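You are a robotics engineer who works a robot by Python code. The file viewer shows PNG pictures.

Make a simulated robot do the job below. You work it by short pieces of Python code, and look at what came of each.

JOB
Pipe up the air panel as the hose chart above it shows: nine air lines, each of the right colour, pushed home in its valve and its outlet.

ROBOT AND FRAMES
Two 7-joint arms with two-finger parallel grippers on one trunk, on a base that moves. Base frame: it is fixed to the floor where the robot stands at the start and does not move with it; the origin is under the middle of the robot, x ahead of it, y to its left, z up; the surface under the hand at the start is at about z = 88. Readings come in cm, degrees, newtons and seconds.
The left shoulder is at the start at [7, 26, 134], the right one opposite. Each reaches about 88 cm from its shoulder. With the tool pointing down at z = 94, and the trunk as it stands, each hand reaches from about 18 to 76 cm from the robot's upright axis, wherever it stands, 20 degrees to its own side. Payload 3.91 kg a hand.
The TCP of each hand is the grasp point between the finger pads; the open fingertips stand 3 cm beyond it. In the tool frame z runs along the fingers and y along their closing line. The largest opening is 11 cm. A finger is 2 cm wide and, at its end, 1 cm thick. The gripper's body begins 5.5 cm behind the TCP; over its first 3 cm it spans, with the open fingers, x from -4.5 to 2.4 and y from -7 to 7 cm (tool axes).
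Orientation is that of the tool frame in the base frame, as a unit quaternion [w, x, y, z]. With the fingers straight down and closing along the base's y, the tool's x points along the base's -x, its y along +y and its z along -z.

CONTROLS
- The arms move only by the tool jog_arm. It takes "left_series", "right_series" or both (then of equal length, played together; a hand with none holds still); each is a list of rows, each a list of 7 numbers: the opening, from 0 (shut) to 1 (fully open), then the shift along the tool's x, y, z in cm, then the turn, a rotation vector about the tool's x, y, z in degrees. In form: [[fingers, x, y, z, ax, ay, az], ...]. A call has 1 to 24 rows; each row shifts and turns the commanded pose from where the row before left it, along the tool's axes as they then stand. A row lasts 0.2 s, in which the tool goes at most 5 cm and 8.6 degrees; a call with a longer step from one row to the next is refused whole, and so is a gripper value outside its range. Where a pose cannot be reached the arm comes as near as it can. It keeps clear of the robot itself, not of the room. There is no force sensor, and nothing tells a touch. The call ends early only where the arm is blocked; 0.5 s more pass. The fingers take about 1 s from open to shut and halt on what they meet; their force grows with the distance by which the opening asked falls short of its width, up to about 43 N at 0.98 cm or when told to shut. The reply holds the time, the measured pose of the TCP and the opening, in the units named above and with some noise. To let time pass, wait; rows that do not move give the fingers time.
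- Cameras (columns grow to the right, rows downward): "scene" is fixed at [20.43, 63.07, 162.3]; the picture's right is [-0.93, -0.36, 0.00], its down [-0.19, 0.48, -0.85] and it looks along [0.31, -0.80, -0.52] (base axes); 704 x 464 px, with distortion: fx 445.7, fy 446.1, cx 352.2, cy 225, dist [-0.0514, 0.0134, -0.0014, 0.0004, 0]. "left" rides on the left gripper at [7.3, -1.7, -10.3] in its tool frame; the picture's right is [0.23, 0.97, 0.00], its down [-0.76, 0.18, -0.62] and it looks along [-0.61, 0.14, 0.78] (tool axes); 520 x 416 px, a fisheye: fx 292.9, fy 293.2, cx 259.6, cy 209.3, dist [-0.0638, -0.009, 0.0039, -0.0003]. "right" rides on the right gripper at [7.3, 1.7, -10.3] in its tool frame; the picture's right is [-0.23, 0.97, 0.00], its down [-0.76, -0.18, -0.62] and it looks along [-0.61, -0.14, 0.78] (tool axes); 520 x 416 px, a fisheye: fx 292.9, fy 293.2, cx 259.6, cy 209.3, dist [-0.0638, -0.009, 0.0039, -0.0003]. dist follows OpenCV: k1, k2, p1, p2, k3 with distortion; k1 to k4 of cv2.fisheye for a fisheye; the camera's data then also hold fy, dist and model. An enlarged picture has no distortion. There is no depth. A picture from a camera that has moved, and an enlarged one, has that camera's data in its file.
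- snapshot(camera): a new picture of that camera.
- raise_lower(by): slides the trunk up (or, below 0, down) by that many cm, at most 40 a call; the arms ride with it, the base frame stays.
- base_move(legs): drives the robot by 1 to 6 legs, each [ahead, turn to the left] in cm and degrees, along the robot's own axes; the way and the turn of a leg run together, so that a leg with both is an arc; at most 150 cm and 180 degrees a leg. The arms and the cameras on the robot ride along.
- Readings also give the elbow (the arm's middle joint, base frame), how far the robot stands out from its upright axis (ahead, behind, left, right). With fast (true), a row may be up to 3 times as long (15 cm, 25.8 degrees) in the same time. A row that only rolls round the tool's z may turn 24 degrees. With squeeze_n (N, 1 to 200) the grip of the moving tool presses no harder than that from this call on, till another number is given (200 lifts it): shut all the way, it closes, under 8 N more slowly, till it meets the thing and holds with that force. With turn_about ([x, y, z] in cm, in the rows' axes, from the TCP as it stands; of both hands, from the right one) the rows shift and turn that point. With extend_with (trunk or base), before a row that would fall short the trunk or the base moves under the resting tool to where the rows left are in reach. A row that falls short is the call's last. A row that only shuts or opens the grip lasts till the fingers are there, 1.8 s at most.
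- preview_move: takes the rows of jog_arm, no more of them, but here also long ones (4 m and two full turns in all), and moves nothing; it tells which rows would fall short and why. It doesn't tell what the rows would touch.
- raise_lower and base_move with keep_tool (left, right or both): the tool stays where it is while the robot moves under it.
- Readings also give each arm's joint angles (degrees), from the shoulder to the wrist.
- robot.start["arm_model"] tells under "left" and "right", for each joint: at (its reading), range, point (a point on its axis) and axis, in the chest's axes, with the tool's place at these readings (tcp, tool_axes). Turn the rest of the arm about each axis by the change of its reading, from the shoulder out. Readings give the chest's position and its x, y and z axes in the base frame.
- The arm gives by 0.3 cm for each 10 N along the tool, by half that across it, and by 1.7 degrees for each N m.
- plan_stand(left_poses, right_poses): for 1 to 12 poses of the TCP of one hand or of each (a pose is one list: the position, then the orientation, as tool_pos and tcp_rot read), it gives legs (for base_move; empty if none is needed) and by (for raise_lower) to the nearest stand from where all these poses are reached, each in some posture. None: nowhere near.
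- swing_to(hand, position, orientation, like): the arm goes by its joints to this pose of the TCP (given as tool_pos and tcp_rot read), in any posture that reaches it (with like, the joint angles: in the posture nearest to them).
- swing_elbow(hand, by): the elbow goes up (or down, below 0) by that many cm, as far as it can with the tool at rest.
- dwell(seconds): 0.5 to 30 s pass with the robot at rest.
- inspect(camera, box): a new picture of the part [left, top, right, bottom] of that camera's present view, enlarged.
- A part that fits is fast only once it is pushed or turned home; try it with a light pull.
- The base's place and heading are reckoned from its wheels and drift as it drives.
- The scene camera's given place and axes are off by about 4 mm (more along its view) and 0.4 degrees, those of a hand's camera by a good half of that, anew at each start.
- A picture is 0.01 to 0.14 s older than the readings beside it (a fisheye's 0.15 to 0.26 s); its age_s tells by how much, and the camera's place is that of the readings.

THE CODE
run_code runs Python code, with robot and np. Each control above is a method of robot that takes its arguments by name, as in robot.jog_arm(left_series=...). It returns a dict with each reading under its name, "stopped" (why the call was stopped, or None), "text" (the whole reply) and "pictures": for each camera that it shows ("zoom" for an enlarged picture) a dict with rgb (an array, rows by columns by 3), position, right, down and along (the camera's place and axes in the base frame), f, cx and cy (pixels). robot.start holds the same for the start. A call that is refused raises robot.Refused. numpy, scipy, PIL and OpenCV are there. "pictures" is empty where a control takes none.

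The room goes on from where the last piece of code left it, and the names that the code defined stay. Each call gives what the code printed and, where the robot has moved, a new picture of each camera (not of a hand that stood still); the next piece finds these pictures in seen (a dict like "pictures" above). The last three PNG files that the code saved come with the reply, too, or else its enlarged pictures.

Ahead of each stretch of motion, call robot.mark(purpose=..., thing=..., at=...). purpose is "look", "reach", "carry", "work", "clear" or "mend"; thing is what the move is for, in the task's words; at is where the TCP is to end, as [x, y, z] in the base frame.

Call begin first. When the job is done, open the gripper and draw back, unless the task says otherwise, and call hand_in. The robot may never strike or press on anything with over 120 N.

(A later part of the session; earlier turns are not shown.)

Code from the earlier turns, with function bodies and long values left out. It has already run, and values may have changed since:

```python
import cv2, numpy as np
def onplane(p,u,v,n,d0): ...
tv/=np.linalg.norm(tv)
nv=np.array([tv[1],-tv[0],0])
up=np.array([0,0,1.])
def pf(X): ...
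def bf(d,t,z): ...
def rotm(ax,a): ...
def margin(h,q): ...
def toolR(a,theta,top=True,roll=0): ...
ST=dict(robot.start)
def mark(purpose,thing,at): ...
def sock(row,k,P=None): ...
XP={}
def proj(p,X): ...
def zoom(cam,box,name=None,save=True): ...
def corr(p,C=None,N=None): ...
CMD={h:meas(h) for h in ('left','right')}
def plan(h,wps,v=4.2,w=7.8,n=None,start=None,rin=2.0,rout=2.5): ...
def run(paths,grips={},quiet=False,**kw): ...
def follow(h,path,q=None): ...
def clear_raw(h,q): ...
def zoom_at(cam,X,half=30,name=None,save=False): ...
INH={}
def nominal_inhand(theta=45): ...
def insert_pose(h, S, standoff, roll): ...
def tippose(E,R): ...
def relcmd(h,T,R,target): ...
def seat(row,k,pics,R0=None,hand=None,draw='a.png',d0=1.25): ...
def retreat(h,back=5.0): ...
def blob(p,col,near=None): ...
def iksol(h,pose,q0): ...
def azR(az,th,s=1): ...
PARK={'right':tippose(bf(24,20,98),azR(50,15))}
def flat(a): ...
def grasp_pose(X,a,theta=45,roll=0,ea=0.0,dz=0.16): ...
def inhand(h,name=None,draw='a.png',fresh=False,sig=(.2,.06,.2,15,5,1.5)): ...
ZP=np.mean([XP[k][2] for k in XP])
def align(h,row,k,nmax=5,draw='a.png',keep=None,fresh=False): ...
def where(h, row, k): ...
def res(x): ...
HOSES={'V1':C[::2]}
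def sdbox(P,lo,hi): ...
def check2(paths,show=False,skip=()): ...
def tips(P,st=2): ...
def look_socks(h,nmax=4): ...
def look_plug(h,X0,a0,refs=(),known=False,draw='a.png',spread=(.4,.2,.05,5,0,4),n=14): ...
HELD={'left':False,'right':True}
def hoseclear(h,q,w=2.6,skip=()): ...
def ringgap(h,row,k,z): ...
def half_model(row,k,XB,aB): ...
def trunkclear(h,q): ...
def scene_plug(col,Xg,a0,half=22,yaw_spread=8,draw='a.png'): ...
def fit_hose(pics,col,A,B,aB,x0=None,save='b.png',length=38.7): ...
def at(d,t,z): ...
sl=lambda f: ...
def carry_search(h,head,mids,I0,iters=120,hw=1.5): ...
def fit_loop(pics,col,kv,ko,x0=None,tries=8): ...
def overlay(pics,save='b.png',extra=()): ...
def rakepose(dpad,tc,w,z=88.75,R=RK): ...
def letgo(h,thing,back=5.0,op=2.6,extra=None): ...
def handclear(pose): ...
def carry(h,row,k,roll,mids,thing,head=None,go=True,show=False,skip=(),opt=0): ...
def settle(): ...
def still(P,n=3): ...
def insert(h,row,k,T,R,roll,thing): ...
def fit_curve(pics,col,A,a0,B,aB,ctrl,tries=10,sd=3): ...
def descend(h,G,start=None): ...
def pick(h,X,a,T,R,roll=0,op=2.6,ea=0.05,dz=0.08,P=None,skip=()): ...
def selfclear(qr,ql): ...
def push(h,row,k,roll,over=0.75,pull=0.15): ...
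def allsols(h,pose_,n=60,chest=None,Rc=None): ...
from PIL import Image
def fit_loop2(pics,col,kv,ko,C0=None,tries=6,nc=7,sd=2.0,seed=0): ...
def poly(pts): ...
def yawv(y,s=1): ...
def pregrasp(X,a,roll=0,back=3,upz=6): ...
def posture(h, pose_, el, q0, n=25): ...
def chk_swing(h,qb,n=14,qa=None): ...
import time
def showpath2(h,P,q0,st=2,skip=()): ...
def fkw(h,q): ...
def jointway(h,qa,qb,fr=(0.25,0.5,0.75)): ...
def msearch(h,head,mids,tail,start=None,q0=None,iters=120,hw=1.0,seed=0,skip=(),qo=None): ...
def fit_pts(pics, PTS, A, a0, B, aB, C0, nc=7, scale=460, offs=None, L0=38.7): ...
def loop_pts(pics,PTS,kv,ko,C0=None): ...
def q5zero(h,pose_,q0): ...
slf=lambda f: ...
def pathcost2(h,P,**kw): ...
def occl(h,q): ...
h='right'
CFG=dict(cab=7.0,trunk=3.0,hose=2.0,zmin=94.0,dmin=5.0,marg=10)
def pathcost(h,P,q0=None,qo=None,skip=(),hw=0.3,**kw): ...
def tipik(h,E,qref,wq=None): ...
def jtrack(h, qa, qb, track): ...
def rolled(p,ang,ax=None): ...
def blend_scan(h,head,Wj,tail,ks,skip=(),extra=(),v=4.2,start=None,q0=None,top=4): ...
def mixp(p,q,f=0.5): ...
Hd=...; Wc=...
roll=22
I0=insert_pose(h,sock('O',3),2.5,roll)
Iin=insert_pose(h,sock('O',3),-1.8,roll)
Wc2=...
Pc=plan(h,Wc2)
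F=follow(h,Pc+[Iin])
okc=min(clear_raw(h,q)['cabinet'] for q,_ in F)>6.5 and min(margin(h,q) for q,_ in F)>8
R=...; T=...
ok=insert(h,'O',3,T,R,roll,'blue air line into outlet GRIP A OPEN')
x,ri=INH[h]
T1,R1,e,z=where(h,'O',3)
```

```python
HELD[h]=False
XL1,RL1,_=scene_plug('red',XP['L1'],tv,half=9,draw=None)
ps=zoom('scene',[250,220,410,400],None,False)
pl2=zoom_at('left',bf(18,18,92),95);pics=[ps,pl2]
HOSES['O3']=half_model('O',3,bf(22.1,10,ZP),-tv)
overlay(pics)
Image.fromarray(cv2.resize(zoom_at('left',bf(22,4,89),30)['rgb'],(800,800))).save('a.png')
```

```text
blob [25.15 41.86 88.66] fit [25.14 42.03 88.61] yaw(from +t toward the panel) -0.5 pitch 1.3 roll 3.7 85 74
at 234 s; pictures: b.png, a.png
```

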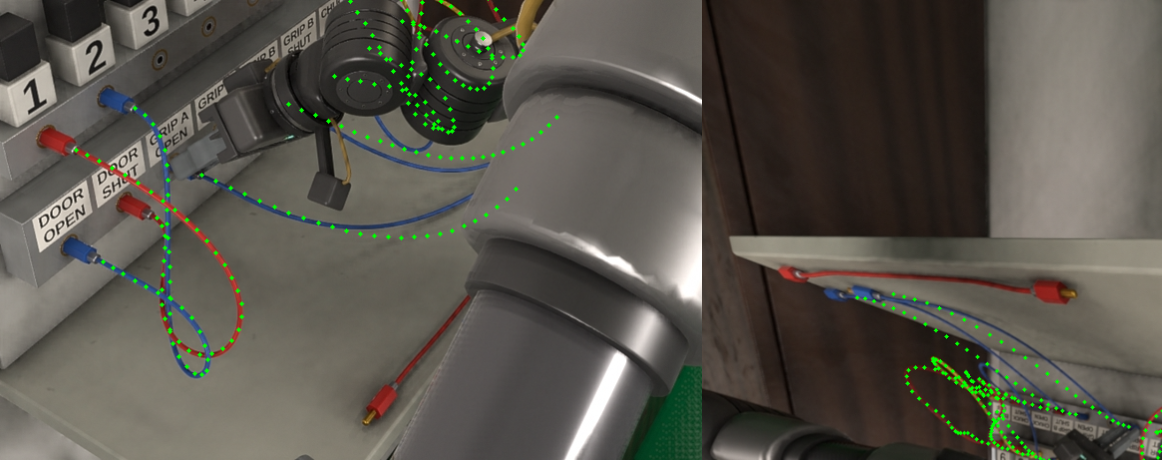

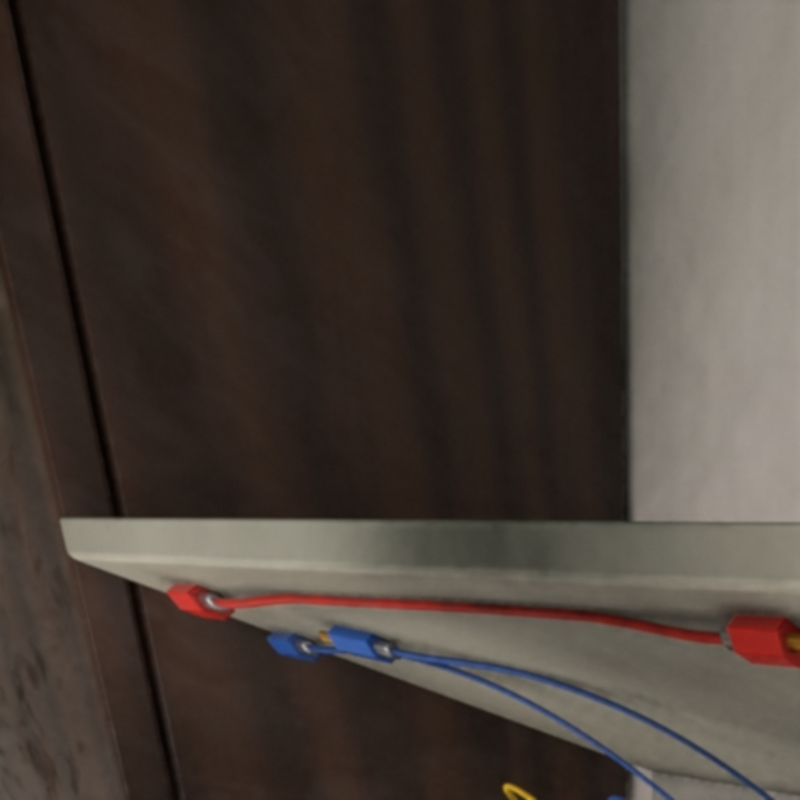

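```python
zl=zoom_at('left',bf(22,4,89),30);q_=corr(zl);s_=zl['rgb'].shape[0]/800
for nm,(u,v) in (('R1',(200,602)),('R3',(292,646)),('R2',(358,644))): print(nm,pf(onplane(q_,u*s_,v*s_,up,ZP)))
XR2=onplane(q_,358*s_,644*s_,up,ZP);XR3=onplane(q_,292*s_,646*s_,up,ZP);XR1=onplane(q_,200*s_,602*s_,up,ZP)
corr_=XP['R1']-XR1;print(corr_@np.c_[-nv,tv,up])
HOSES['O3']=fit_pts(pics,[[(230,187),(270,208),(320,224),(370,227),(420,217),(468,200)],[(1105,410),(1075,378),(1030,340),(980,313),(930,300),(890,296)]],sock('O',3)-3.2*nv,-nv,XR2+2*tv,-tv,HOSES['O3'])
HOSES['O5']=fit_pts(pics,[[(350,137),(385,157),(420,168),(455,171),(488,167)],[(1040,397),(1010,372),(970,338),(930,313),(890,299)]],sock('O',5)-3.2*nv,-nv,XP['R3']+2*tv,-tv,HOSES['O5'])
overlay(pics)
a=yawv(0);PG,G=pregrasp(XL1,a,back=2,upz=5)
Rt=retreat(h,4.0)
M=[tippose(bf(11,37,101),toolR(yawv(65),42,False,14)),tippose(bf(19,38.5,97.5),toolR(yawv(30),43,False,4))]
W=msearch(h,[Rt],M,[PG],iters=120,hw=2,seed=4)
P=plan(h,W,rin=1.5);qe=showpath2(h,P,None,2);showpath2(h,descend(h,G,PG),qe,2);print(check2({h:P}))
```

```text
R1 [24.86 -1.1  88.66]
R3 [20.29 -5.57 88.66]
R2 [21.51  5.48 88.66]
[-0.04  0.43  0.  ]
0.18 [[3, 37, 99], [7, 36, 98], [10, 35, 96], [11, 32, 93], [13, 29, 91], [14, 25, 89], [15, 22, 88], [17, 18, 87], [19, 15, 88], [21, 11, 88]]
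0.03 [[3, 25, 99], [7, 25, 99], [11, 24, 97], [13, 23, 95], [15, 20, 93], [16, 17, 91], [17, 13, 89], [19, 10, 89], [20, 6, 88], [20, 2, 89]]
search 6.0 [[-1.0, -1.0, 3.0, -2.0, 3.0, -9.0], [1.0, -0.0, 0.0, -0.0, 2.0, -1.0]]
0 tip [  3.  37. 100.] [ 27.  -2. -67.  91.  35. -66.  44.] el [ 34.   5. 109.] cab 10.1 pan 6.7 sh 14.2 tr 4.2 m 21 e 0.00 (0.6, 'finger', 'O3@d4')
2 tip [  8.  37. 102.] [ 24.   3. -68. 103.  28. -71.  38.] el [ 35.   2. 108.] cab 8.0 pan 10.9 sh 13.8 tr 5.6 m 26 e 0.00 (2.9, 'finger', 'O3@d7')
4 tip [ 11.  37. 101.] [ 15.   3. -55. 108.   4. -68.  35.] el [ 40.   2. 106.] cab 11.2 pan 13.5 sh 14.5 tr 4.3 m 26 e 0.00 (3.5, 'finger', 'O3@d8')
6 tip [15. 38. 99.] [  8.   1. -42. 108. -26. -63.  36.] el [ 44.   3. 105.] cab 14.7 pan 15.0 sh 13.2 tr 3.7 m 24 e 0.00 (4.4, 'finger', 'O3@d9')
8 tip [18. 39. 97.] [  9.   2. -38. 106. -46. -56.  39.] el [ 43.   2. 105.] cab 14.0 pan 16.3 sh 11.3 tr 4.8 m 25 e 0.00 (6.4, 'finger', 'O3@d10')
10 tip [21. 39. 96.] [ 11.   3. -39. 103. -57. -49.  38.] el [ 42.   1. 105.] cab 12.0 pan 17.6 sh 9.7 tr 5.7 m 26 e 0.00 (7.2, 'hand', 'V6@d15')
12 tip [24. 40. 94.] [ 15.   4. -43. 100. -64. -44.  33.] el [ 40.   1. 106.] cab 10.3 pan 18.1 sh 8.7 tr 5.8 m 20 e 0.00 (7.7, 'fore', 'V6@d14')
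14 tip [25. 40. 94.] [ 16.   4. -45.  98. -67. -43.  31.] el [ 39.   1. 106.] cab 9.6 pan 17.6 sh 8.3 tr 5.7 m 17 e 0.00 (7.1, 'fore', 'V6@d13')
0 tip [25. 40. 93.] [ 16.   3. -45.  97. -65. -42.  29.] el [ 39.   1. 106.] cab 10.0 pan 17.8 sh 7.6 tr 5.5 m 19 e 0.00 (6.7, 'fore', 'V6@d14')
2 tip [25. 42. 90.] [ 15.   2. -46.  90. -58. -41.  20.] el [ 40.   2. 106.] cab 11.3 pan 18.6 sh 4.6 tr 4.8 m 25 e 0.00 (5.1, 'fore', 'V6@d15')
4 tip [25. 42. 89.] [ 14.   2. -47.  88. -55. -40.  16.] el [ 40.   2. 106.] cab 11.6 pan 18.9 sh 3.3 tr 4.7 m 25 e 0.00 (4.6, 'fore', 'V6@d16')
right 15 rows {'cab': 8.0, 'panel': 6.7, 'shelf': 8.3, 'trunk': 3.7, 'margin': 16.9, 'err': 0.0} hose (0.6, 'finger', 'O3@d4') row 1 end q [ 16.   4. -45.  98. -67. -43.  31.] elbow [ 39.   1. 106.]
arm to arm 15.9 | every row is in reach
True
at 234 s; pictures: scene, b.png
```

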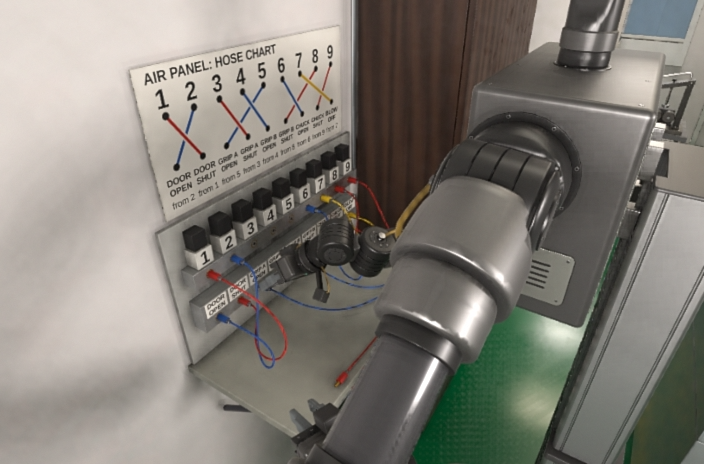

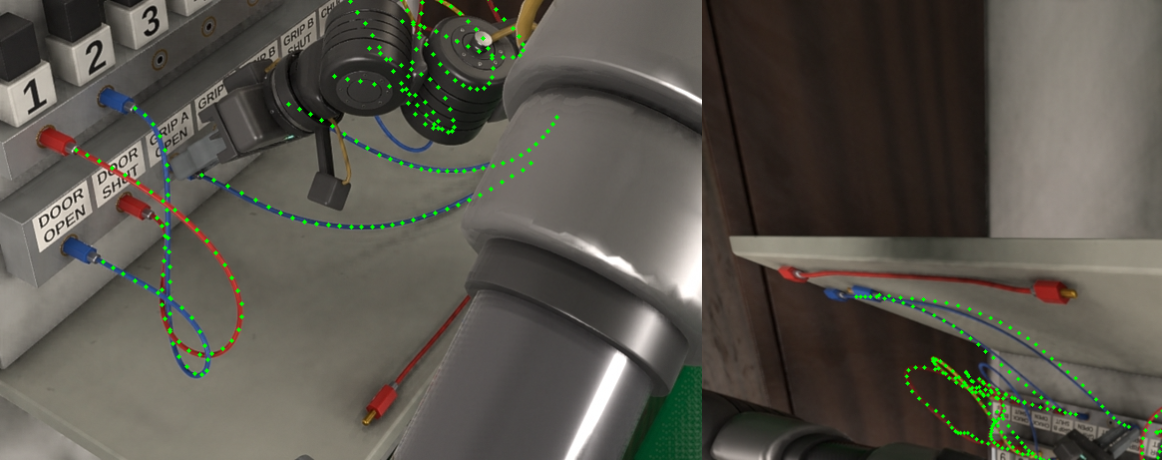

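```python
mark('reach','left plug of the last red air line, for GRIP A SHUT',PG[0])
r=run({h:still([CMD[h]]+P)},{h:2.6/11})
if not r.get('stopped'):
    time.sleep(3.2)
    X,Rp,T,R=look_plug(h,XL1,RL1[:,0],refs=(),known=True)
    for row_,k_ in (('O',3),('O',5),('V',6)): seat(row_,k_,[zoom_at('scene',sock(row_,k_)-nv*1.5,12)],draw=None)
```

```text
right t 238.0 tip [25.07 40.05 93.78] err d,t,z [-0.07  0.02  0.02] rot [-0.05 -0.   -0.1 ] w 2.63 q [17.9, 4.9, -47.2, 98.6, -65.3, -41.5, 32.3] elbow [ 38.   0. 107.] chest z 142.07
refs 0 1 nu [-0.05 -0.05 -0.11 -0.02  0.01  0.01] worst 0.2 | plug [25.14 42.03 88.61] yaw(from +t toward the panel) -0.3 pitch -0.3 roll 2.4 79 76 | tool-cmd [-0.12 -0.01 -0.09]
O 3 gap of hex to face -0.07 off [ 0.02 -0.01] 82 58 0.02
O 5 gap of hex to face -0.034 off [ 0.01 -0.01] 79 64 0.02
V 6 gap of hex to face -0.022 off [-0.01  0.01] 73 63 0.02
at 238 s; pictures: scene, right, a.png
```

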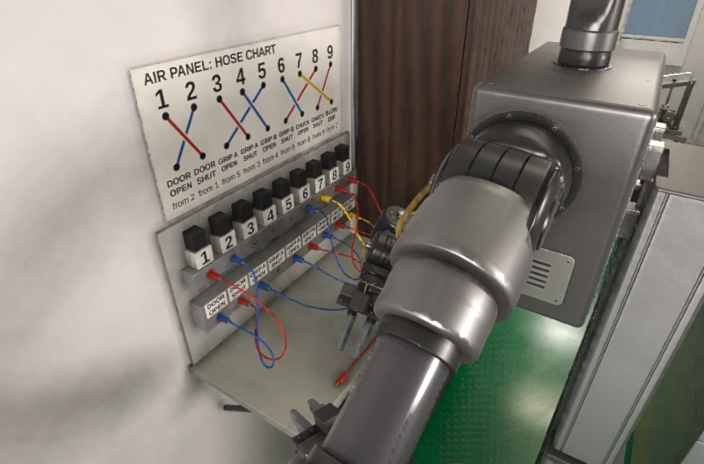

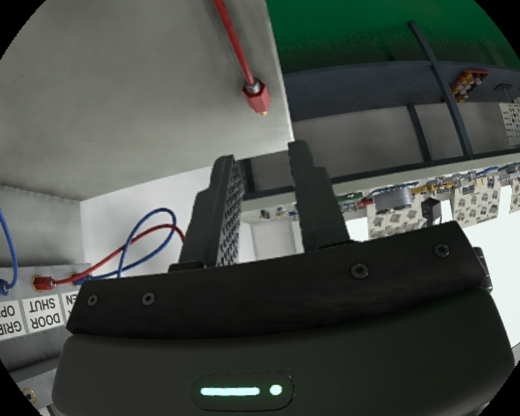

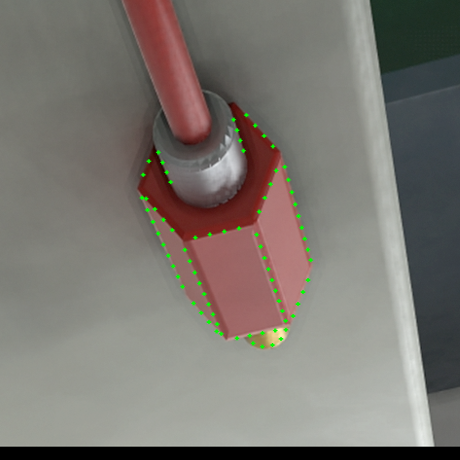

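```python
def pick(h,X,a,T,R,roll=0,op=2.6,ea=0.05,dz=0.08,P=None,skip=()):
    G=relcmd(h,T,R,grasp_pose(X,a,roll=roll,ea=ea,dz=dz));P=descend(h,G) if P is None else P(G)
    if not check2({h:P},skip=skip):return False
    r=run({h:P+[G,G,G]},{h:[op/11]*(len(P)+1)+[0,0]});HELD[h]=True
    if r.get('stopped'):return False
    p,Xh,Rp=inhand(h,fresh=True,sig=(.25,.06,.2,15,5,3));x,ri=INH[h];e=(x-[0,0,3])@nominal_inhand()[1]
    return 1.1<ST[h+'_width']<1.45 and -0.4<e[0]<0.4 and e[2]>-0.3
ok=pick(h,X,yawv(0),T,R,op=2.6);print(ok)
if ok:
    roll=15;I0=insert_pose(h,sock('O',4),2.5,roll);Iin=insert_pose(h,sock('O',4),-1.8,roll)
    T0,R0=CMD[h];E0=T0+3*R0[:,2]
    Hd=tippose(E0+2.8*up+1.5*nv,rotm(up,np.radians(-4))@R0)
    Wc=[Hd,tippose(bf(17,40,97),toolR(yawv(32),44,False,3)),tippose(bf(10,35,101.5),toolR(yawv(66),43,False,11)),tippose(bf(6.3,31.6,100),toolR(yawv(86),45,False,14)),I0]
    Pc=plan(h,Wc);showpath2(h,Pc+[Iin],None,1);print(check2({h:Pc+[Iin]}));print([round(float(np.linalg.norm(p+3*R_[:,2]-XP['R1'])),1) for p,R_ in Pc])
```

```text
right 5 rows {'cab': 9.0, 'panel': 17.8, 'shelf': 3.3, 'trunk': 5.1, 'margin': 20.7, 'err': 0.0} hose (4.7, 'fore', 'V6@d16') row 5 end q [ 15.   3. -50.  88. -54. -39.  18.] elbow [ 40.   2. 106.]
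arm to arm 15.3 | every row is in reach
right t 240.1 tip [25.03 42.03 88.74] err d,t,z [-0.24 -0.05 -0.03] rot [-0.12  0.02 -0.13] w 1.37 q [15.8, 3.0, -49.9, 87.8, -53.6, -38.6, 18.3] elbow [ 39.   2. 106.] chest z 142.07
in hand: centre from fingertip (along,side,up) [-0.12  0.02 -0.03] rot(roll,pitch,yaw) [-1.05  0.32  0.3 ] 44 43
True
0 tip [24. 42. 90.] [ 16.   3. -49.  90. -54. -41.  21.] el [ 39.   2. 106.] cab 10.5 pan 18.7 sh 4.8 tr 5.1 m 26 e 0.00 (5.3, 'fore', 'V6@d15')
1 tip [23. 42. 92.] [ 15.   3. -47.  95. -53. -45.  27.] el [ 40.   2. 106.] cab 10.8 pan 18.3 sh 6.9 tr 5.1 m 26 e 0.00 (6.4, 'fore', 'V6@d15')
2 tip [21. 41. 94.] [ 14.   3. -45.  98. -50. -49.  30.] el [ 40.   2. 106.] cab 11.3 pan 17.4 sh 8.4 tr 5.1 m 26 e 0.00 (6.4, 'plug', 'V1')
3 tip [19. 41. 95.] [ 13.   2. -44. 101. -46. -53.  32.] el [ 41.   2. 106.] cab 12.0 pan 16.6 sh 9.7 tr 4.9 m 25 e 0.00 (5.5, 'plug', 'V1')
4 tip [17. 40. 97.] [ 12.   2. -43. 103. -41. -57.  33.] el [ 42.   2. 105.] cab 12.7 pan 15.8 sh 10.9 tr 4.8 m 25 e 0.00 (5.7, 'plug', 'V1')
5 tip [16. 39. 98.] [ 11.   1. -43. 105. -33. -60.  33.] el [ 42.   2. 105.] cab 13.2 pan 15.1 sh 12.0 tr 4.6 m 24 e 0.00 (5.6, 'finger', 'O3@d10')
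6 tip [14. 38. 99.] [ 11.   2. -45. 107. -24. -63.  32.] el [ 43.   2. 105.] cab 13.4 pan 14.4 sh 13.0 tr 4.2 m 25 e 0.00 (4.4, 'finger', 'O3@d9')
7 tip [ 13.  37. 100.] [ 11.   2. -48. 108. -12. -66.  31.] el [ 42.   2. 105.] cab 12.8 pan 13.8 sh 13.9 tr 4.1 m 25 e 0.00 (3.7, 'finger', 'O3@d9')
8 tip [ 11.  36. 101.] [ 14.   4. -53. 108.   2. -68.  30.] el [ 41.   1. 106.] cab 11.3 pan 13.2 sh 14.7 tr 4.4 m 27 e 0.00 (2.7, 'plug', 'O3')
9 tip [ 10.  35. 101.] [ 18.   5. -60. 108.  17. -70.  30.] el [ 38.   1. 106.] cab 9.1 pan 12.4 sh 14.1 tr 5.1 m 28 e 0.00 (2.4, 'plug', 'O3')
10 tip [  8.  33. 101.] [ 23.   6. -67. 106.  30. -72.  32.] el [ 36.   0. 108.] cab 7.0 pan 11.3 sh 13.8 tr 6.2 m 29 e 0.00 (2.9, 'plug', 'O3')
11 tip [  7.  32. 100.] [ 27.   6. -73. 103.  41. -73.  34.] el [ 34.   0. 109.] cab 5.7 pan 10.1 sh 14.0 tr 7.3 m 29 e 0.00 (2.8, 'finger', 'O3@d7')
12 tip [ 5. 31. 99.] [ 28.   5. -75. 100.  46. -73.  36.] el [ 33.   1. 109.] cab 5.7 pan 9.1 sh 14.2 tr 7.4 m 28 e 0.00 (3.1, 'finger', 'O3@d7')
13 tip [ 5. 31. 99.] [ 28.   5. -74.  98.  47. -72.  37.] el [ 33.   1. 109.] cab 6.0 pan 8.5 sh 13.7 tr 7.2 m 28 e 0.00 (3.1, 'hand', 'V6@d11')
14 tip [ 1. 31. 99.] [ 26.   1. -61.  92.  32. -68.  38.] el [ 34.   3. 109.] cab 8.1 pan 4.2 sh 13.7 tr 5.5 m 24 e 0.00 (3.1, 'hand', 'O5@d8')
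right 15 rows {'cab': 5.7, 'panel': 4.2, 'shelf': 4.8, 'trunk': 4.1, 'margin': 24.4, 'err': 0.0} hose (2.4, 'plug', 'O3') row 10 end q [ 26.   1. -61.  92.  32. -68.  38.] elbow [ 34.   3. 109.]
arm to arm 15.3 | every row is in reach
True
[42.8, 42.6, 42.4, 42.2, 42.0, 41.7, 41.4, 41.1, 40.7, 40.3, 39.8, 39.1, 38.9, 38.9]
at 240 s; pictures: scene, right, a.png
```

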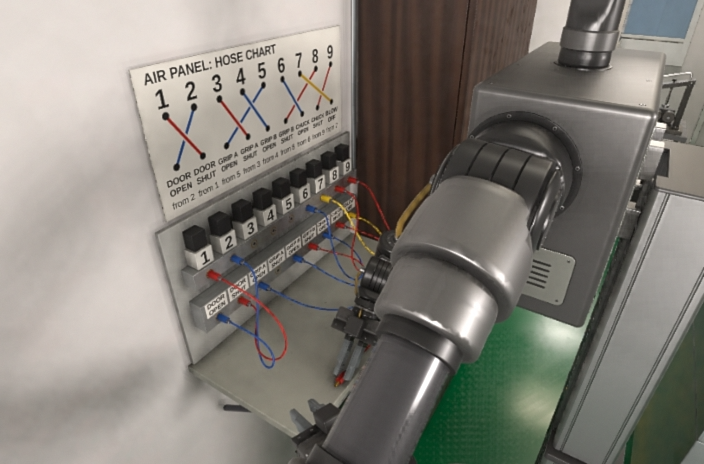

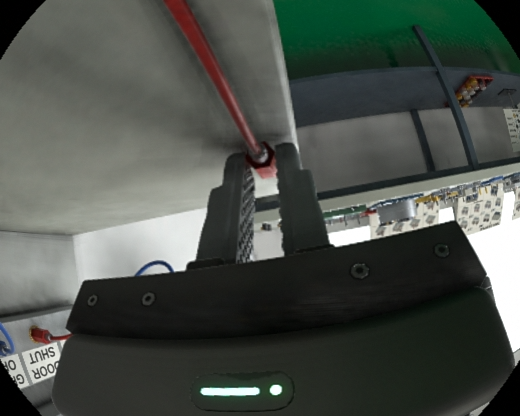

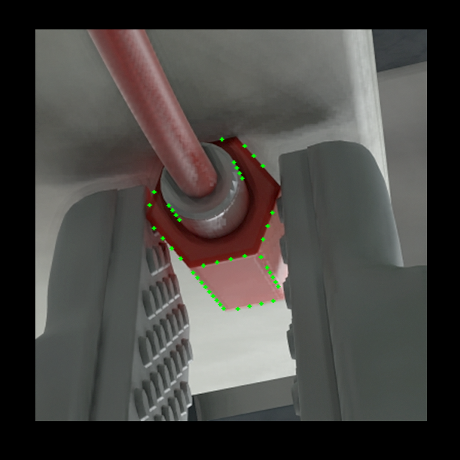

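```python
roll=19;I0=insert_pose(h,sock('O',4),2.5,roll);Iin=insert_pose(h,sock('O',4),-1.8,roll)
Wc=[Hd,tippose(bf(17,40,97),toolR(yawv(32),44,False,4)),tippose(bf(10,35,101.7),toolR(yawv(66),43,False,14)),tippose(bf(6.3,31.6,100.2),toolR(yawv(86),45,False,18)),I0]
Pc=plan(h,Wc)
if check2({h:Pc+[Iin]}):
    mark('carry','red air line to outlet GRIP A SHUT',I0[0]);r=run({h:still(Pc)})
    if not r.get('stopped'):
        time.sleep(3.2);T,R,e=align(h,'O',4)
        Image.fromarray(cv2.resize(zoom_at('left',bf(22,4,89),30)['rgb'],(700,700))).save('b.png')
```

```text
right 15 rows {'cab': 7.4, 'panel': 4.2, 'shelf': 4.8, 'trunk': 4.0, 'margin': 24.1, 'err': 0.0} hose (2.4, 'hand', 'V6@d11') row 14 end q [ 23.   1. -56.  93.  26. -65.  41.] elbow [ 35.   3. 108.]
arm to arm 15.3 | every row is in reach
right t 243.6 tip [ 4.7  30.92 99.05] err d,t,z [-0.13 -0.07  0.02] rot [ 0.05 -0.09  0.07] w 1.37 q [23.4, 4.8, -67.1, 99.5, 39.8, -68.2, 38.2] elbow [ 35.   1. 107.] chest z 142.07
in hand: centre from fingertip (along,side,up) [-0.08  0.02 -0.03] rot(roll,pitch,yaw) [-0.25  0.19  0.79] 44 44
['target n=25 off(+0.02,-0.01)'] nu [ 0.    0.02 -0.01  0.    0.    0.  ] worst 0.0
tip-socket (d,t,z) [ 2.38 -0.07 -0.02] axis err (t,z) deg [0.28 0.3 ]
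at 244 s; pictures: scene, right, a.png, b.png
```

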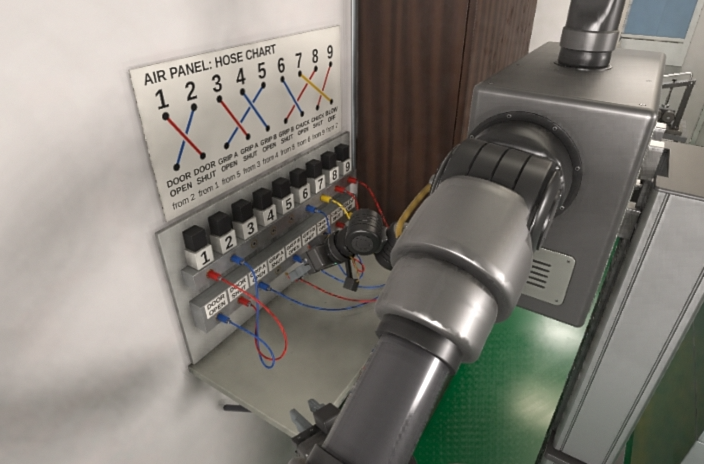

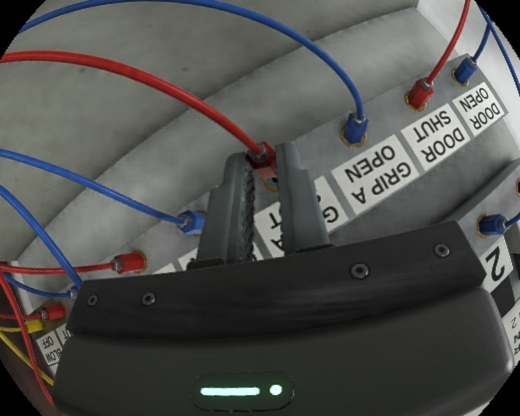

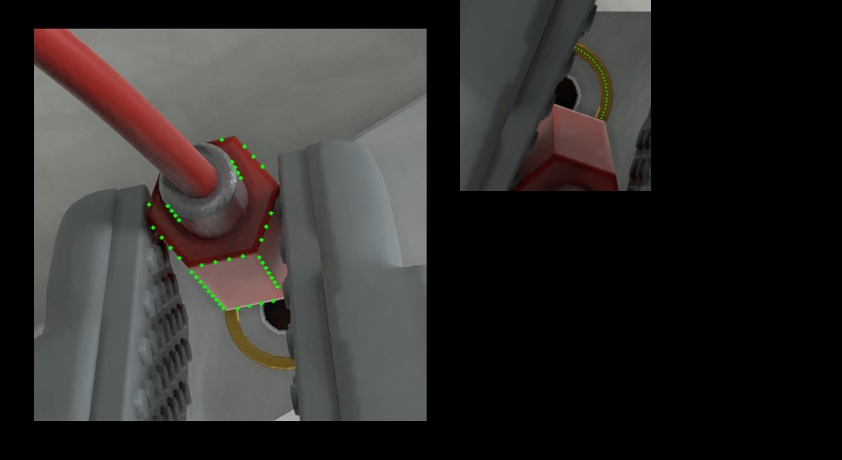

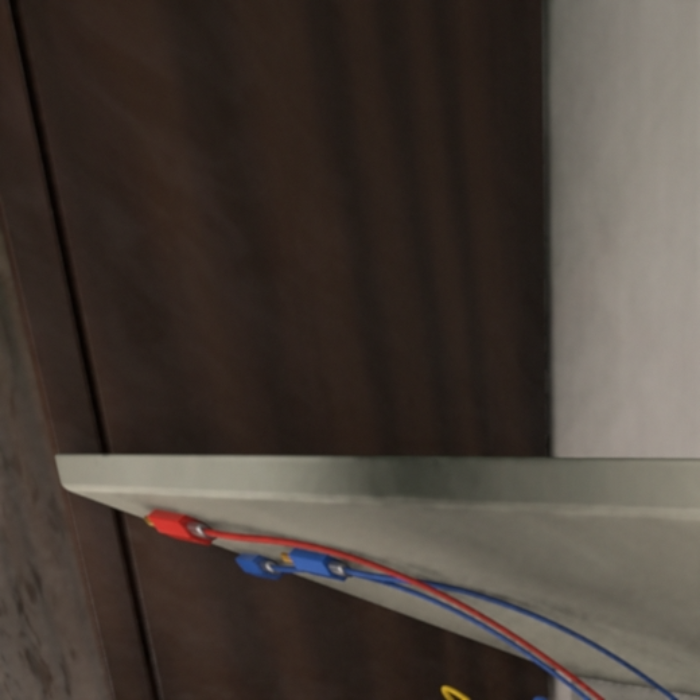

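```python
ok=insert(h,'O',4,T,R,roll,'red air line into outlet GRIP A SHUT');print(ok)
time.sleep(2)
x,ri=INH[h];T1,R1,e,z=where(h,'O',4)
seat('O',4,[zoom_at('scene',sock('O',4)-nv*1.5,12)],R0=R1@ri,hand=(T1,R1,ST[h+'_width']+0.14),draw='b.png')
zl=zoom_at('left',bf(22,4,89),30);Image.fromarray(cv2.resize(zl['rgb'],(800,800))).save('c.png')
```

```text
right t 245.3 tip [ 2.12 31.07 99.04] err d,t,z [ 0.17 -0.02 -0.02] rot [-0.2   0.11 -0.25] w 1.37 q [22.1, 2.3, -58.5, 95.9, 29.5, -66.1, 40.0] elbow [ 36.   2. 107.] chest z 141.95
  tip-socket if no slip [-0.24  0.03 -0.01] from 1 sockets
right t 247.2 tip [ 1.2  31.04 99.09] err d,t,z [-0.15 -0.03 -0.  ] rot [-0.03  0.01 -0.06] w 1.37 q [22.2, 1.5, -56.8, 94.6, 27.9, -65.6, 40.1] elbow [ 36.   3. 107.] chest z 141.92
  tip-socket if no slip [-1.15  0.03 -0.  ] from 1 sockets
  slip along -0.04 43 42 gap 0.13 gap by ring (0.11, 32)
True
  tip-socket if no slip [-1.15  0.03 -0.  ] from 1 sockets
O 4 gap of hex to face -0.042 off [ 0.02 -0.02] 15 14 0.02
at 247 s; pictures: scene, right, a.png, b.png, c.png
```

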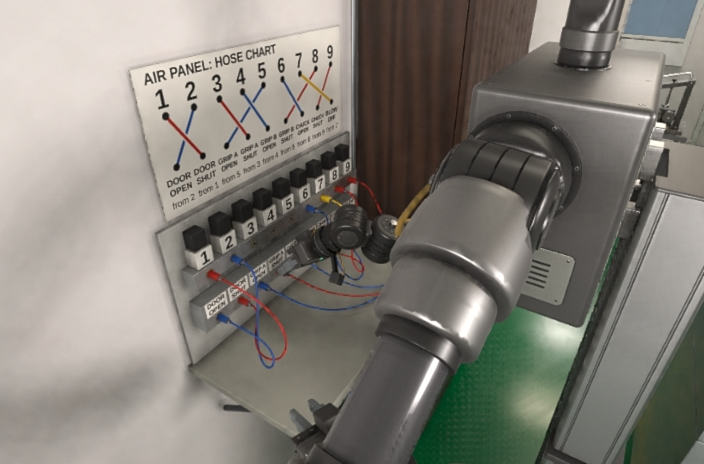

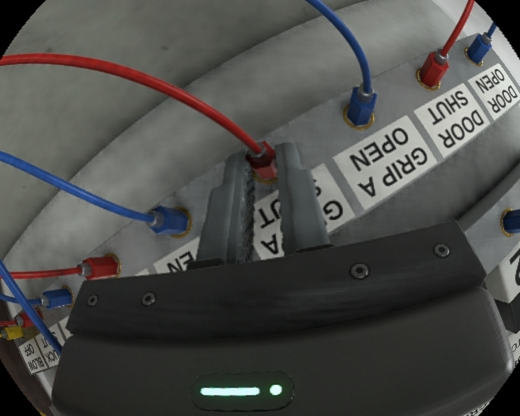

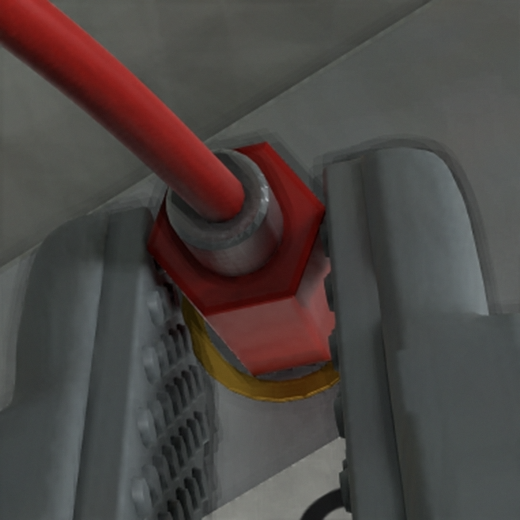

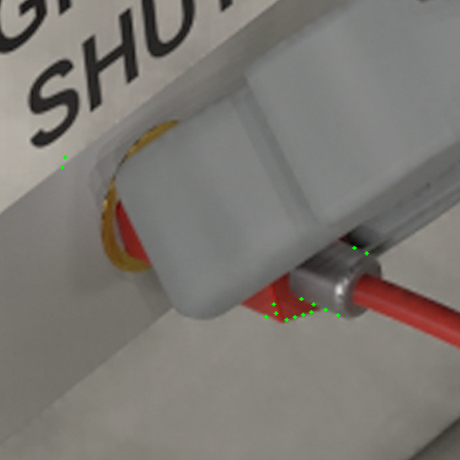

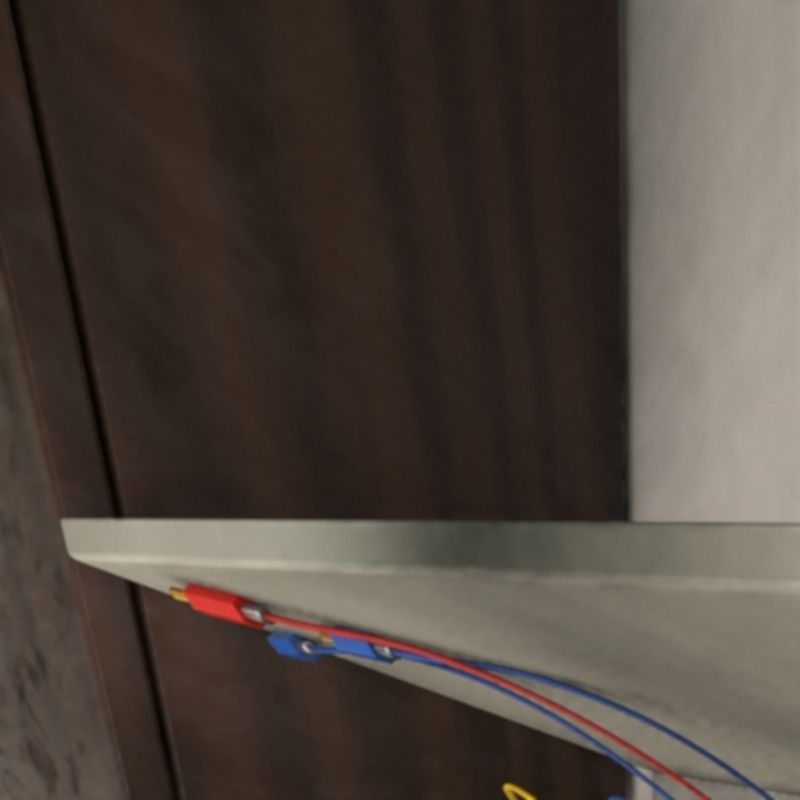

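```python
HELD[h]=False
q_=corr(zl);s_=zl['rgb'].shape[0]/800;op_=lambda u,v:onplane(q_,u*s_,v*s_,up,ZP)+corr_
XR1=op_(222,606);XR2=op_(358,644);XR3=op_(292,646)
aR1=flat(op_(172,593)-op_(260,615));print(pf(XR1),pf(XR2),pf(XR3),np.degrees(np.arctan2(aR1@nv,-aR1@tv)))
HOSES['O4']=half_model('O',4,XR1,aR1)
qo=np.array(ST['left_joint angles'])
for k_,X_,yaws in (('R1',XR1,(-15,-8,0)),('R2',XR2,(-10,0,10)),('R3',XR3,(0,10,20))):
    for yaw in yaws:
        G_=grasp_pose(X_,yawv(yaw,-1));s=allsols('left',G_,n=50)
        if not s: print(k_,yaw,'none');continue
        q,_=iksol('left',G_,np.array(s[0][3],float));print(k_,yaw,s[0],hoseclear('left',q,skip=('O3','O4','O5')))
for tipp,az,th in (((38,2,100),10,15),((36,4,104),20,15),((40,0,98),10,25),((36,-2,108),10,10),((40,5,100),30,20)):
    PRx=tippose(bf(*tipp),azR(az,th,1));print(tipp,az,th,allsols('right',PRx,n=60)[:2])
```

```text
[24.57  0.88 88.67] [21.46  5.89 88.67] [20.24 -5.16 88.67] -22.002208208754034
R1 -15 (np.float64(5.7), 15.0, 11, [40, -12, -78, 59, -46, -15, 26], [28, 43, 114]) (1.5, 'hand', 'V9@d17')
R1 -8 (np.float64(7.0), 15.1, 14, [42, -9, -89, 66, -36, -16, 39], [26, 44, 115]) (2.2, 'hand', 'V9@d17')
R1 0 (np.float64(7.8), 15.2, 16, [42, -7, -92, 72, -29, -23, 46], [27, 45, 114]) (3.0, 'hand', 'V9@d17')
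R2 -10 (np.float64(10.0), 20.1, 20, [51, -3, -98, 71, -31, -7, 46], [22, 48, 118]) (-0.8, 'hand', 'V6@d15')
R2 0 (np.float64(10.2), 20.2, 22, [37, -1, -80, 75, -36, -23, 37], [28, 50, 112]) (-0.3, 'hand', 'V6@d16')
R2 10 (np.float64(11.7), 20.1, 24, [41, 1, -92, 81, -23, -29, 50], [26, 50, 113]) (1.1, 'hand', 'V6@d17')
R3 0 (np.float64(1.1), 9.2, 2, [45, -21, -92, 47, -29, -11, 43], [27, 37, 118]) (-1.7, 'hand', 'V9@d17')
R3 10 (np.float64(2.0), 9.1, 4, [33, -19, -74, 53, -26, -28, 28], [32, 38, 113]) (-1.1, 'hand', 'V9@d17')
R3 20 (np.float64(2.4), 8.8, 5, [37, -18, -90, 57, -16, -32, 48], [30, 38, 114]) (0.2, 'hand', 'V9@d18')
(38, 2, 100) 10 15 [(np.float64(9.2), 20.3, 18, [-45, 44, -57, 126, 58, 12, 8], [71, -23, 120]), (np.float64(6.9), 20.3, 14, [145, 133, 108, 125, 70, 11, 8], [67, -24, 119])]
(36, 4, 104) 20 15 [(np.float64(4.7), 17.8, 9, [-55, 43, -36, 135, 34, 7, 4], [74, -23, 123]), (np.float64(4.6), 17.8, 9, [146, 126, 110, 135, 60, 8, 3], [65, -27, 121])]
(40, 0, 98) 10 25 [(np.float64(8.0), 21.0, 16, [141, 130, 111, 128, 68, 3, 9], [68, -26, 121]), (np.float64(8.0), 21.0, 16, [-40, 50, -68, 128, 67, 3, 9], [68, -26, 121])]
(36, -2, 108) 10 10 [(np.float64(3.1), 17.4, 6, [-55, 51, -46, 138, 56, 14, 7], [71, -27, 125]), (np.float64(2.9), 17.4, 6, [141, 123, 109, 138, 71, 16, 6], [65, -29, 123])]
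(40, 5, 100) 30 20 [(np.float64(7.6), 20.0, 15, [151, 121, 100, 129, 57, 9, 7], [62, -29, 122]), (np.float64(7.6), 20.0, 15, [-26, 59, -83, 129, 59, 9, 7], [61, -29, 122])]
at 247 s; pictures: none, as the robot has not moved
```

```python
p0=robot.snapshot(camera='scene')['pictures']['scene'];p0['cam']='scene';q0_=corr(p0)
for uv in ((640,218),(545,450),(655,170)):
    print(uv,[pf(onplane(q0_,*uv,up,z_)).round(0).tolist() for z_ in (0,60,80,100,120)])
print(ST['stands out'],ST['robot x, y, heading'])
im=cv2.resize(p0['rgb'],(1408,928))
for E_ in (bf(59,-25,116),bf(66,-24,118),bf(71,-23,120)):
    u=proj(q0_,E_)[0]*2;cv2.circle(im,tuple(np.round(u).astype(int)),int(2*445*7.7/np.linalg.norm(E_-q0_['position'])),(0,255,0),1)
Image.fromarray(im).save('a.png')
Image.fromarray(robot.start['pictures']['scene']['rgb']).resize((1056,696)).save('b.png')
```

```text
(640, 218) [[90.0, -255.0, 0.0], [79.0, -126.0, 60.0], [75.0, -83.0, 80.0], [71.0, -40.0, 100.0], [68.0, 3.0, 120.0]]
(545, 450) [[70.0, -31.0, 0.0], [66.0, 15.0, 60.0], [65.0, 30.0, 80.0], [64.0, 45.0, 100.0], [62.0, 61.0, 120.0]]
(655, 170) [[97.0, -361.0, 0.0], [83.0, -193.0, 60.0], [79.0, -137.0, 80.0], [74.0, -81.0, 100.0], [70.0, -25.0, 120.0]]
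[57.8, 28.4, 66.9, 33.0] [8.89, -1.11, -12.1]
at 247 s; pictures: a.png, b.png
```

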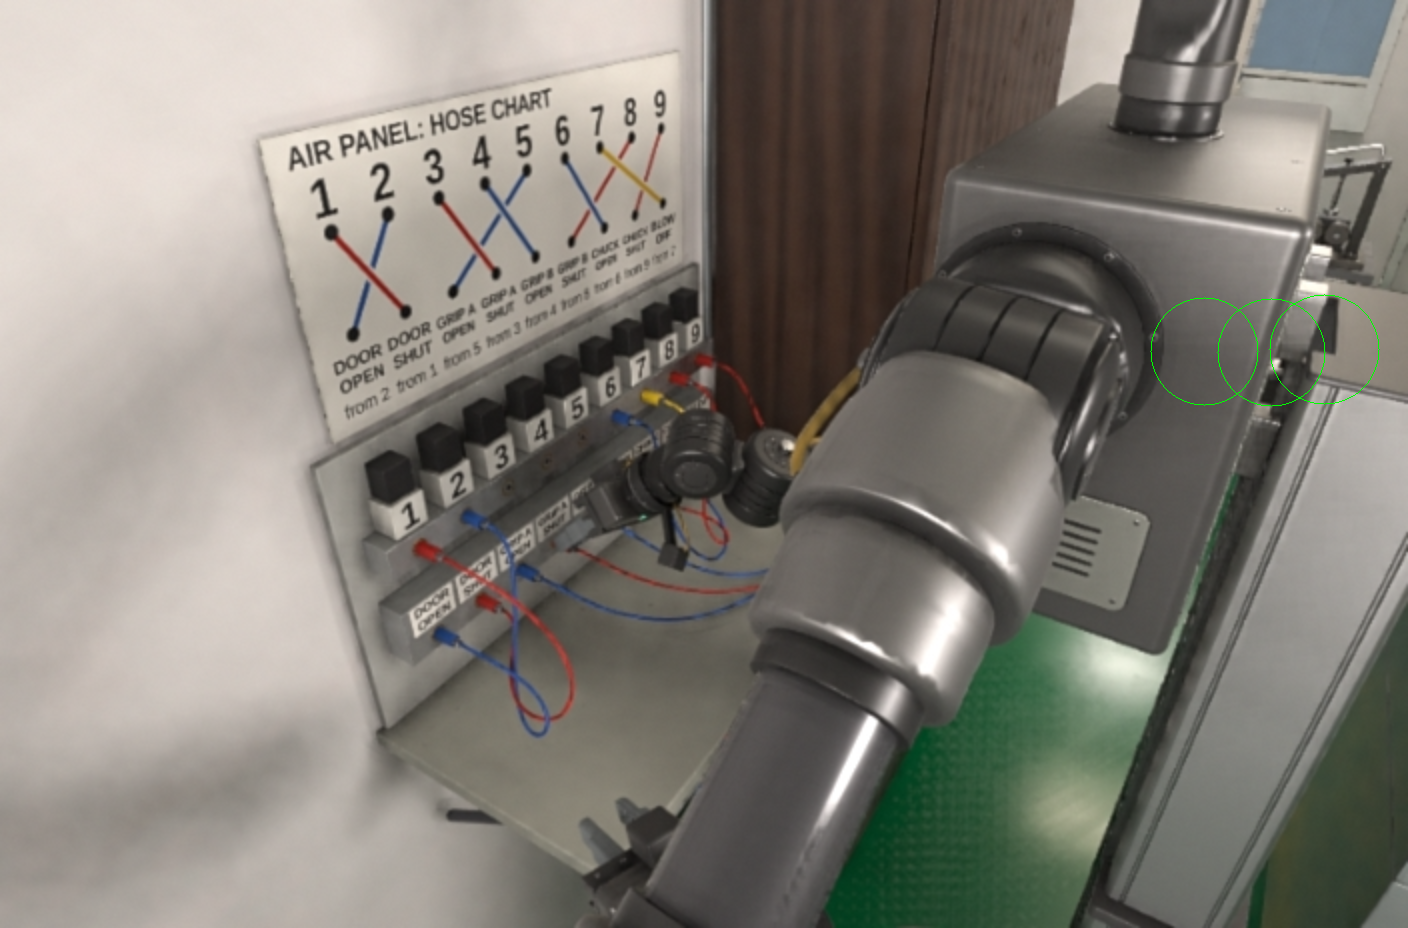

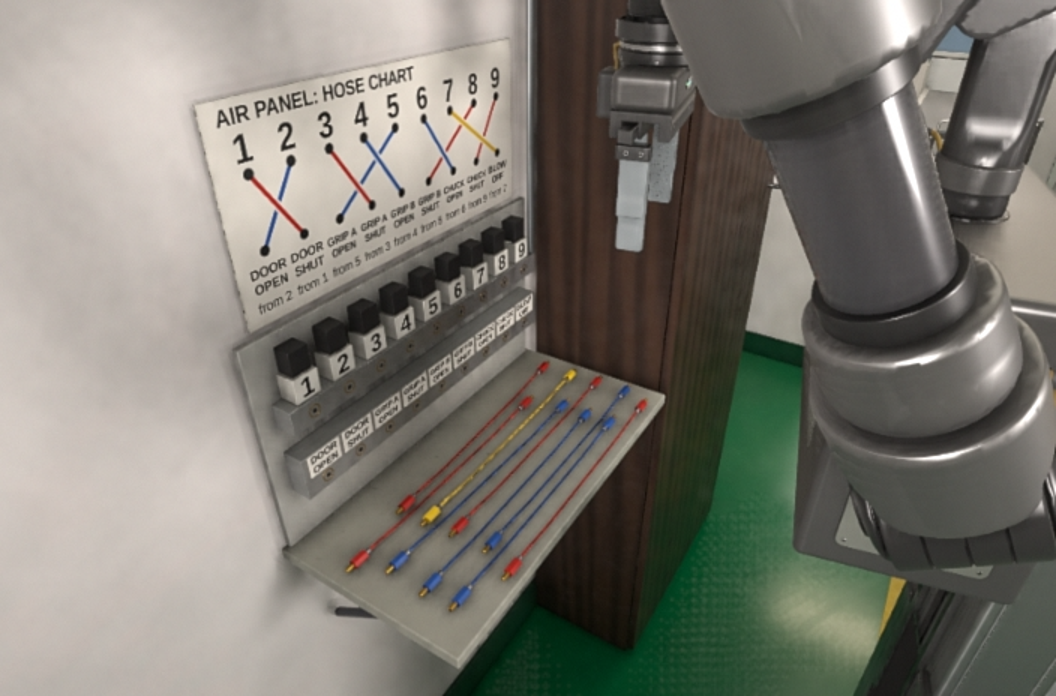

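```python
PRx=tippose(bf(36.5,4,99),azR(20,15,1))
Rt=retreat('right',4.0)
M=[tippose(bf(15,31,103),toolR(yawv(75),30,False,12)),tippose(bf(28,20,101),azR(25,18,1))]
CFG['marg']=9
Wr=msearch('right',[Rt],M,[PRx],iters=120,hw=2,seed=1)
Pr=[CMD['right']]+plan('right',Wr,rin=1.5,v=4.5,w=8);qr=showpath2('right',Pr,None,2)
h='left';a=yawv(-14,-1);PG,G=pregrasp(XR1,a,0,2.5,5)
M=[tippose(bf(27,32,99),azR(62,32,-1))]
Wl=msearch(h,[],M,[PG],iters=80,hw=2,qo=qr)
Pl=plan(h,Wl,v=4.5,w=8);qe=showpath2(h,Pl,None,2);showpath2(h,descend(h,G,PG),qe,2)
for dl in (4,7,10): print(dl,check2({'left':[CMD['left']]*dl+Pl,'right':Pr}))
```

```text
search 6.1 [[-11.0, 10.0, 3.0, 5.0, 1.0, 14.0], [-3.0, 13.0, -3.0, 2.0, -7.0, 1.0]]
0 tip [ 1. 31. 99.] [ 22.   2. -57.  95.  29. -66.  40.] el [ 36.   3. 108.] cab 8.8 pan 5.0 sh 13.7 tr 5.0 m 25 e 0.00 (0.1, 'finger', 'O4@d3')
2 tip [  4.  31. 103.] [ 20.   6. -58. 106.  25. -67.  37.] el [ 37.   0. 107.] cab 7.6 pan 8.1 sh 13.7 tr 6.6 m 29 e 0.00 (2.5, 'hand', 'V6@d11')
4 tip [  9.  30. 102.] [ 14.  13. -64. 112.  31. -53.  28.] el [ 41.  -4. 106.] cab 8.7 pan 13.6 sh 13.0 tr 5.5 m 32 e 0.00 (1.9, 'hand', 'V6@d13')
6 tip [17. 27. 99.] [  2.  15. -73. 115.  52. -34.   9.] el [ 49.  -6. 105.] cab 16.1 pan 22.1 sh 9.5 tr 3.1 m 29 e 0.00 (3.7, 'finger', 'O4@d14')
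8 tip [24. 22. 98.] [ -8.  23. -77. 118.  58. -17.   4.] el [ 56. -11. 106.] cab 22.0 pan 29.5 sh 11.1 tr 4.6 m 26 e 0.00 (5.6, 'finger', 'V6@d17')
10 tip [29. 15. 98.] [-15.  34. -79. 122.  61.  -7.   4.] el [ 59. -17. 110.] cab 20.4 pan 35.1 sh 14.0 tr 5.8 m 22 e 0.00 (11.0, 'finger', 'O4@d21')
12 tip [34.  8. 99.] [-21.  46. -81. 124.  64.   4.   8.] el [ 62. -24. 115.] cab 18.0 pan 40.0 sh 18.0 tr 9.9 m 20 e 0.00 (13.2, 'finger', 'O4@d24')
14 tip [37.  4. 99.] [-25.  52. -81. 124.  66.   9.  11.] el [ 62. -26. 118.] cab 18.2 pan 42.4 sh 20.0 tr 12.1 m 18 e 0.00 (15.1, 'finger', 'O4@d24')
search 8.3 [[0.0, 3.0, 1.0, -3.0, 0.0, 10.0]]
0 tip [28. 56. 99.] [   6.   66. -102.  128.   65.   -9.   25.] el [ 50.  87. 124.] cab 66.5 pan 33.8 sh 15.6 tr 15.6 m 16 e 0.00 (13.0, 'finger', 'V1@d17')
2 tip [27. 47. 98.] [  12.   59. -102.  130.   54.  -19.   17.] el [ 47.  84. 120.] cab 59.3 pan 30.3 sh 13.6 tr 11.3 m 14 e 0.00 (8.4, 'finger', 'V1@d17')
4 tip [26. 38. 97.] [  21.   50. -102.  130.   41.  -30.   16.] el [ 42.  80. 117.] cab 51.6 pan 27.7 sh 12.7 tr 6.0 m 14 e 0.00 (10.7, 'finger', 'V1@d17')
6 tip [25. 29. 97.] [  33.   39. -104.  125.   23.  -39.   27.] el [ 35.  75. 115.] cab 43.8 pan 24.9 sh 10.7 tr 4.3 m 19 e 0.00 (10.4, 'finger', 'O4@d14')
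8 tip [25. 20. 96.] [  46.   26. -106.  116.   -0.  -38.   46.] el [ 26.  67. 117.] cab 35.6 pan 21.7 sh 8.8 tr 8.4 m 28 e 0.00 (5.6, 'finger', 'V6@d17')
10 tip [24. 12. 95.] [  55.   10. -106.  101.  -19.  -26.   58.] el [ 21.  57. 119.] cab 26.6 pan 13.3 sh 8.3 tr 13.3 m 33 e 0.00 (2.6, 'hand', 'V6@d17')
12 tip [24.  4. 94.] [  59.   -4. -106.   82.  -28.  -10.   59.] el [ 19.  48. 122.] cab 18.8 pan 11.8 sh 8.4 tr 15.5 m 19 e 0.00 (2.4, 'stalk', 'V6@d17')
13 tip [24.  3. 94.] [  60.   -7. -106.   78.  -29.   -7.   58.] el [ 19.  46. 122.] cab 17.5 pan 12.0 sh 8.4 tr 15.2 m 16 e 0.00 (1.6, 'hand', 'V9@d17')
0 tip [24.  3. 93.] [  59.   -7. -106.   76.  -29.   -6.   57.] el [ 20.  45. 122.] cab 17.0 pan 12.3 sh 7.7 tr 14.7 m 16 e 0.00 (1.3, 'hand', 'V9@d17')
2 tip [24.  1. 90.] [  56.  -11. -108.   68.  -27.   -3.   54.] el [ 22.  43. 121.] cab 15.4 pan 13.8 sh 4.7 tr 12.9 m 12 e 0.00 (1.0, 'finger', 'O4@d24')
4 tip [25.  1. 89.] [  54.  -12. -109.   65.  -26.   -2.   53.] el [ 22.  42. 120.] cab 15.0 pan 14.4 sh 3.4 tr 12.2 m 11 e 0.00 (0.3, 'finger', 'O4@d24')
left 18 rows {'cab': 17.5, 'panel': 11.8, 'shelf': 8.3, 'trunk': 4.2, 'margin': 13.5, 'err': 0.0} hose (1.6, 'hand', 'V9@d17') row 18 end q [  60.   -7. -106.   78.  -30.   -7.   58.] elbow [ 19.  46. 122.]
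right 15 rows {'cab': 7.4, 'panel': 5.0, 'shelf': 9.5, 'trunk': 3.1, 'margin': 17.6, 'err': 0.0} hose (0.1, 'finger', 'O4@d3') row 1 end q [-25.  52. -81. 124.  66.   9.  11.] elbow [ 62. -26. 118.]
arm to arm 10.0 | every row is in reach
4 True
left 21 rows {'cab': 17.5, 'panel': 11.8, 'shelf': 8.3, 'trunk': 4.2, 'margin': 13.5, 'err': 0.0} hose (1.6, 'hand', 'V9@d17') row 21 end q [  60.   -7. -106.   78.  -30.   -7.   58.] elbow [ 19.  46. 122.]
right 15 rows {'cab': 7.4, 'panel': 5.0, 'shelf': 9.5, 'trunk': 3.1, 'margin': 17.6, 'err': 0.0} hose (0.1, 'finger', 'O4@d3') row 1 end q [-25.  52. -81. 124.  66.   9.  11.] elbow [ 62. -26. 118.]
arm to arm 10.0 | every row is in reach
7 True
left 24 rows {'cab': 17.5, 'panel': 11.8, 'shelf': 8.3, 'trunk': 4.2, 'margin': 13.5, 'err': 0.0} hose (1.6, 'hand', 'V9@d17') row 24 end q [  60.   -7. -106.   78.  -30.   -7.   58.] elbow [ 19.  46. 122.]
right 15 rows {'cab': 7.4, 'panel': 5.0, 'shelf': 9.5, 'trunk': 3.1, 'margin': 17.6, 'err': 0.0} hose (0.1, 'finger', 'O4@d3') row 1 end q [-25.  52. -81. 124.  66.   9.  11.] elbow [ 62. -26. 118.]
arm to arm 10.0 | every row is in reach
10 True
at 247 s; pictures: scene
```

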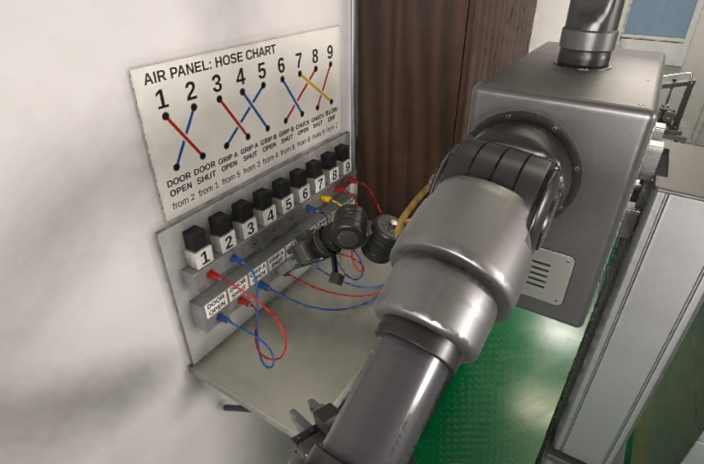

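```python
mark('reach','free plug of the red air line from GRIP A SHUT',PG[0])
r=run({'left':still([CMD['left']]*5+Pl),'right':Pr},{'left':2.6/11,'right':2.6/11});PARK['right']=PRx
if not r.get('stopped'):
    time.sleep(3.2)
    zl=zoom_at('left',XR1,45);u,v=blob(zl,'red',(260,260,200));X0=onplane(corr(zl),u,v,up,ZP+0.2);print(pf(X0))
    Image.fromarray(zoom('scene',[300,200,450,340],None,False)['rgb']).save('b.png')
```

```text
left t 252.0 tip [24.02  3.27 93.82] err d,t,z [ 0.06 -0.04 -0.  ] rot [ 0.06  0.06 -0.28] w 2.64 q [60.0, -6.7, -106.8, 78.2, -28.7, -6.4, 58.9] elbow [ 19.  46. 123.] chest z 142.0
right t 252.0 tip [36.5   3.91 98.99] err d,t,z [-0.   -0.1  -0.01] rot [-0.09 -0.08  0.2 ] w 2.64 q [-27.8, 51.6, -76.6, 123.7, 63.6, 9.8, 10.9] elbow [ 63. -26. 119.] chest z 142.0
[24.72  0.88 88.86]
at 252 s; pictures: scene, right, left, b.png
```

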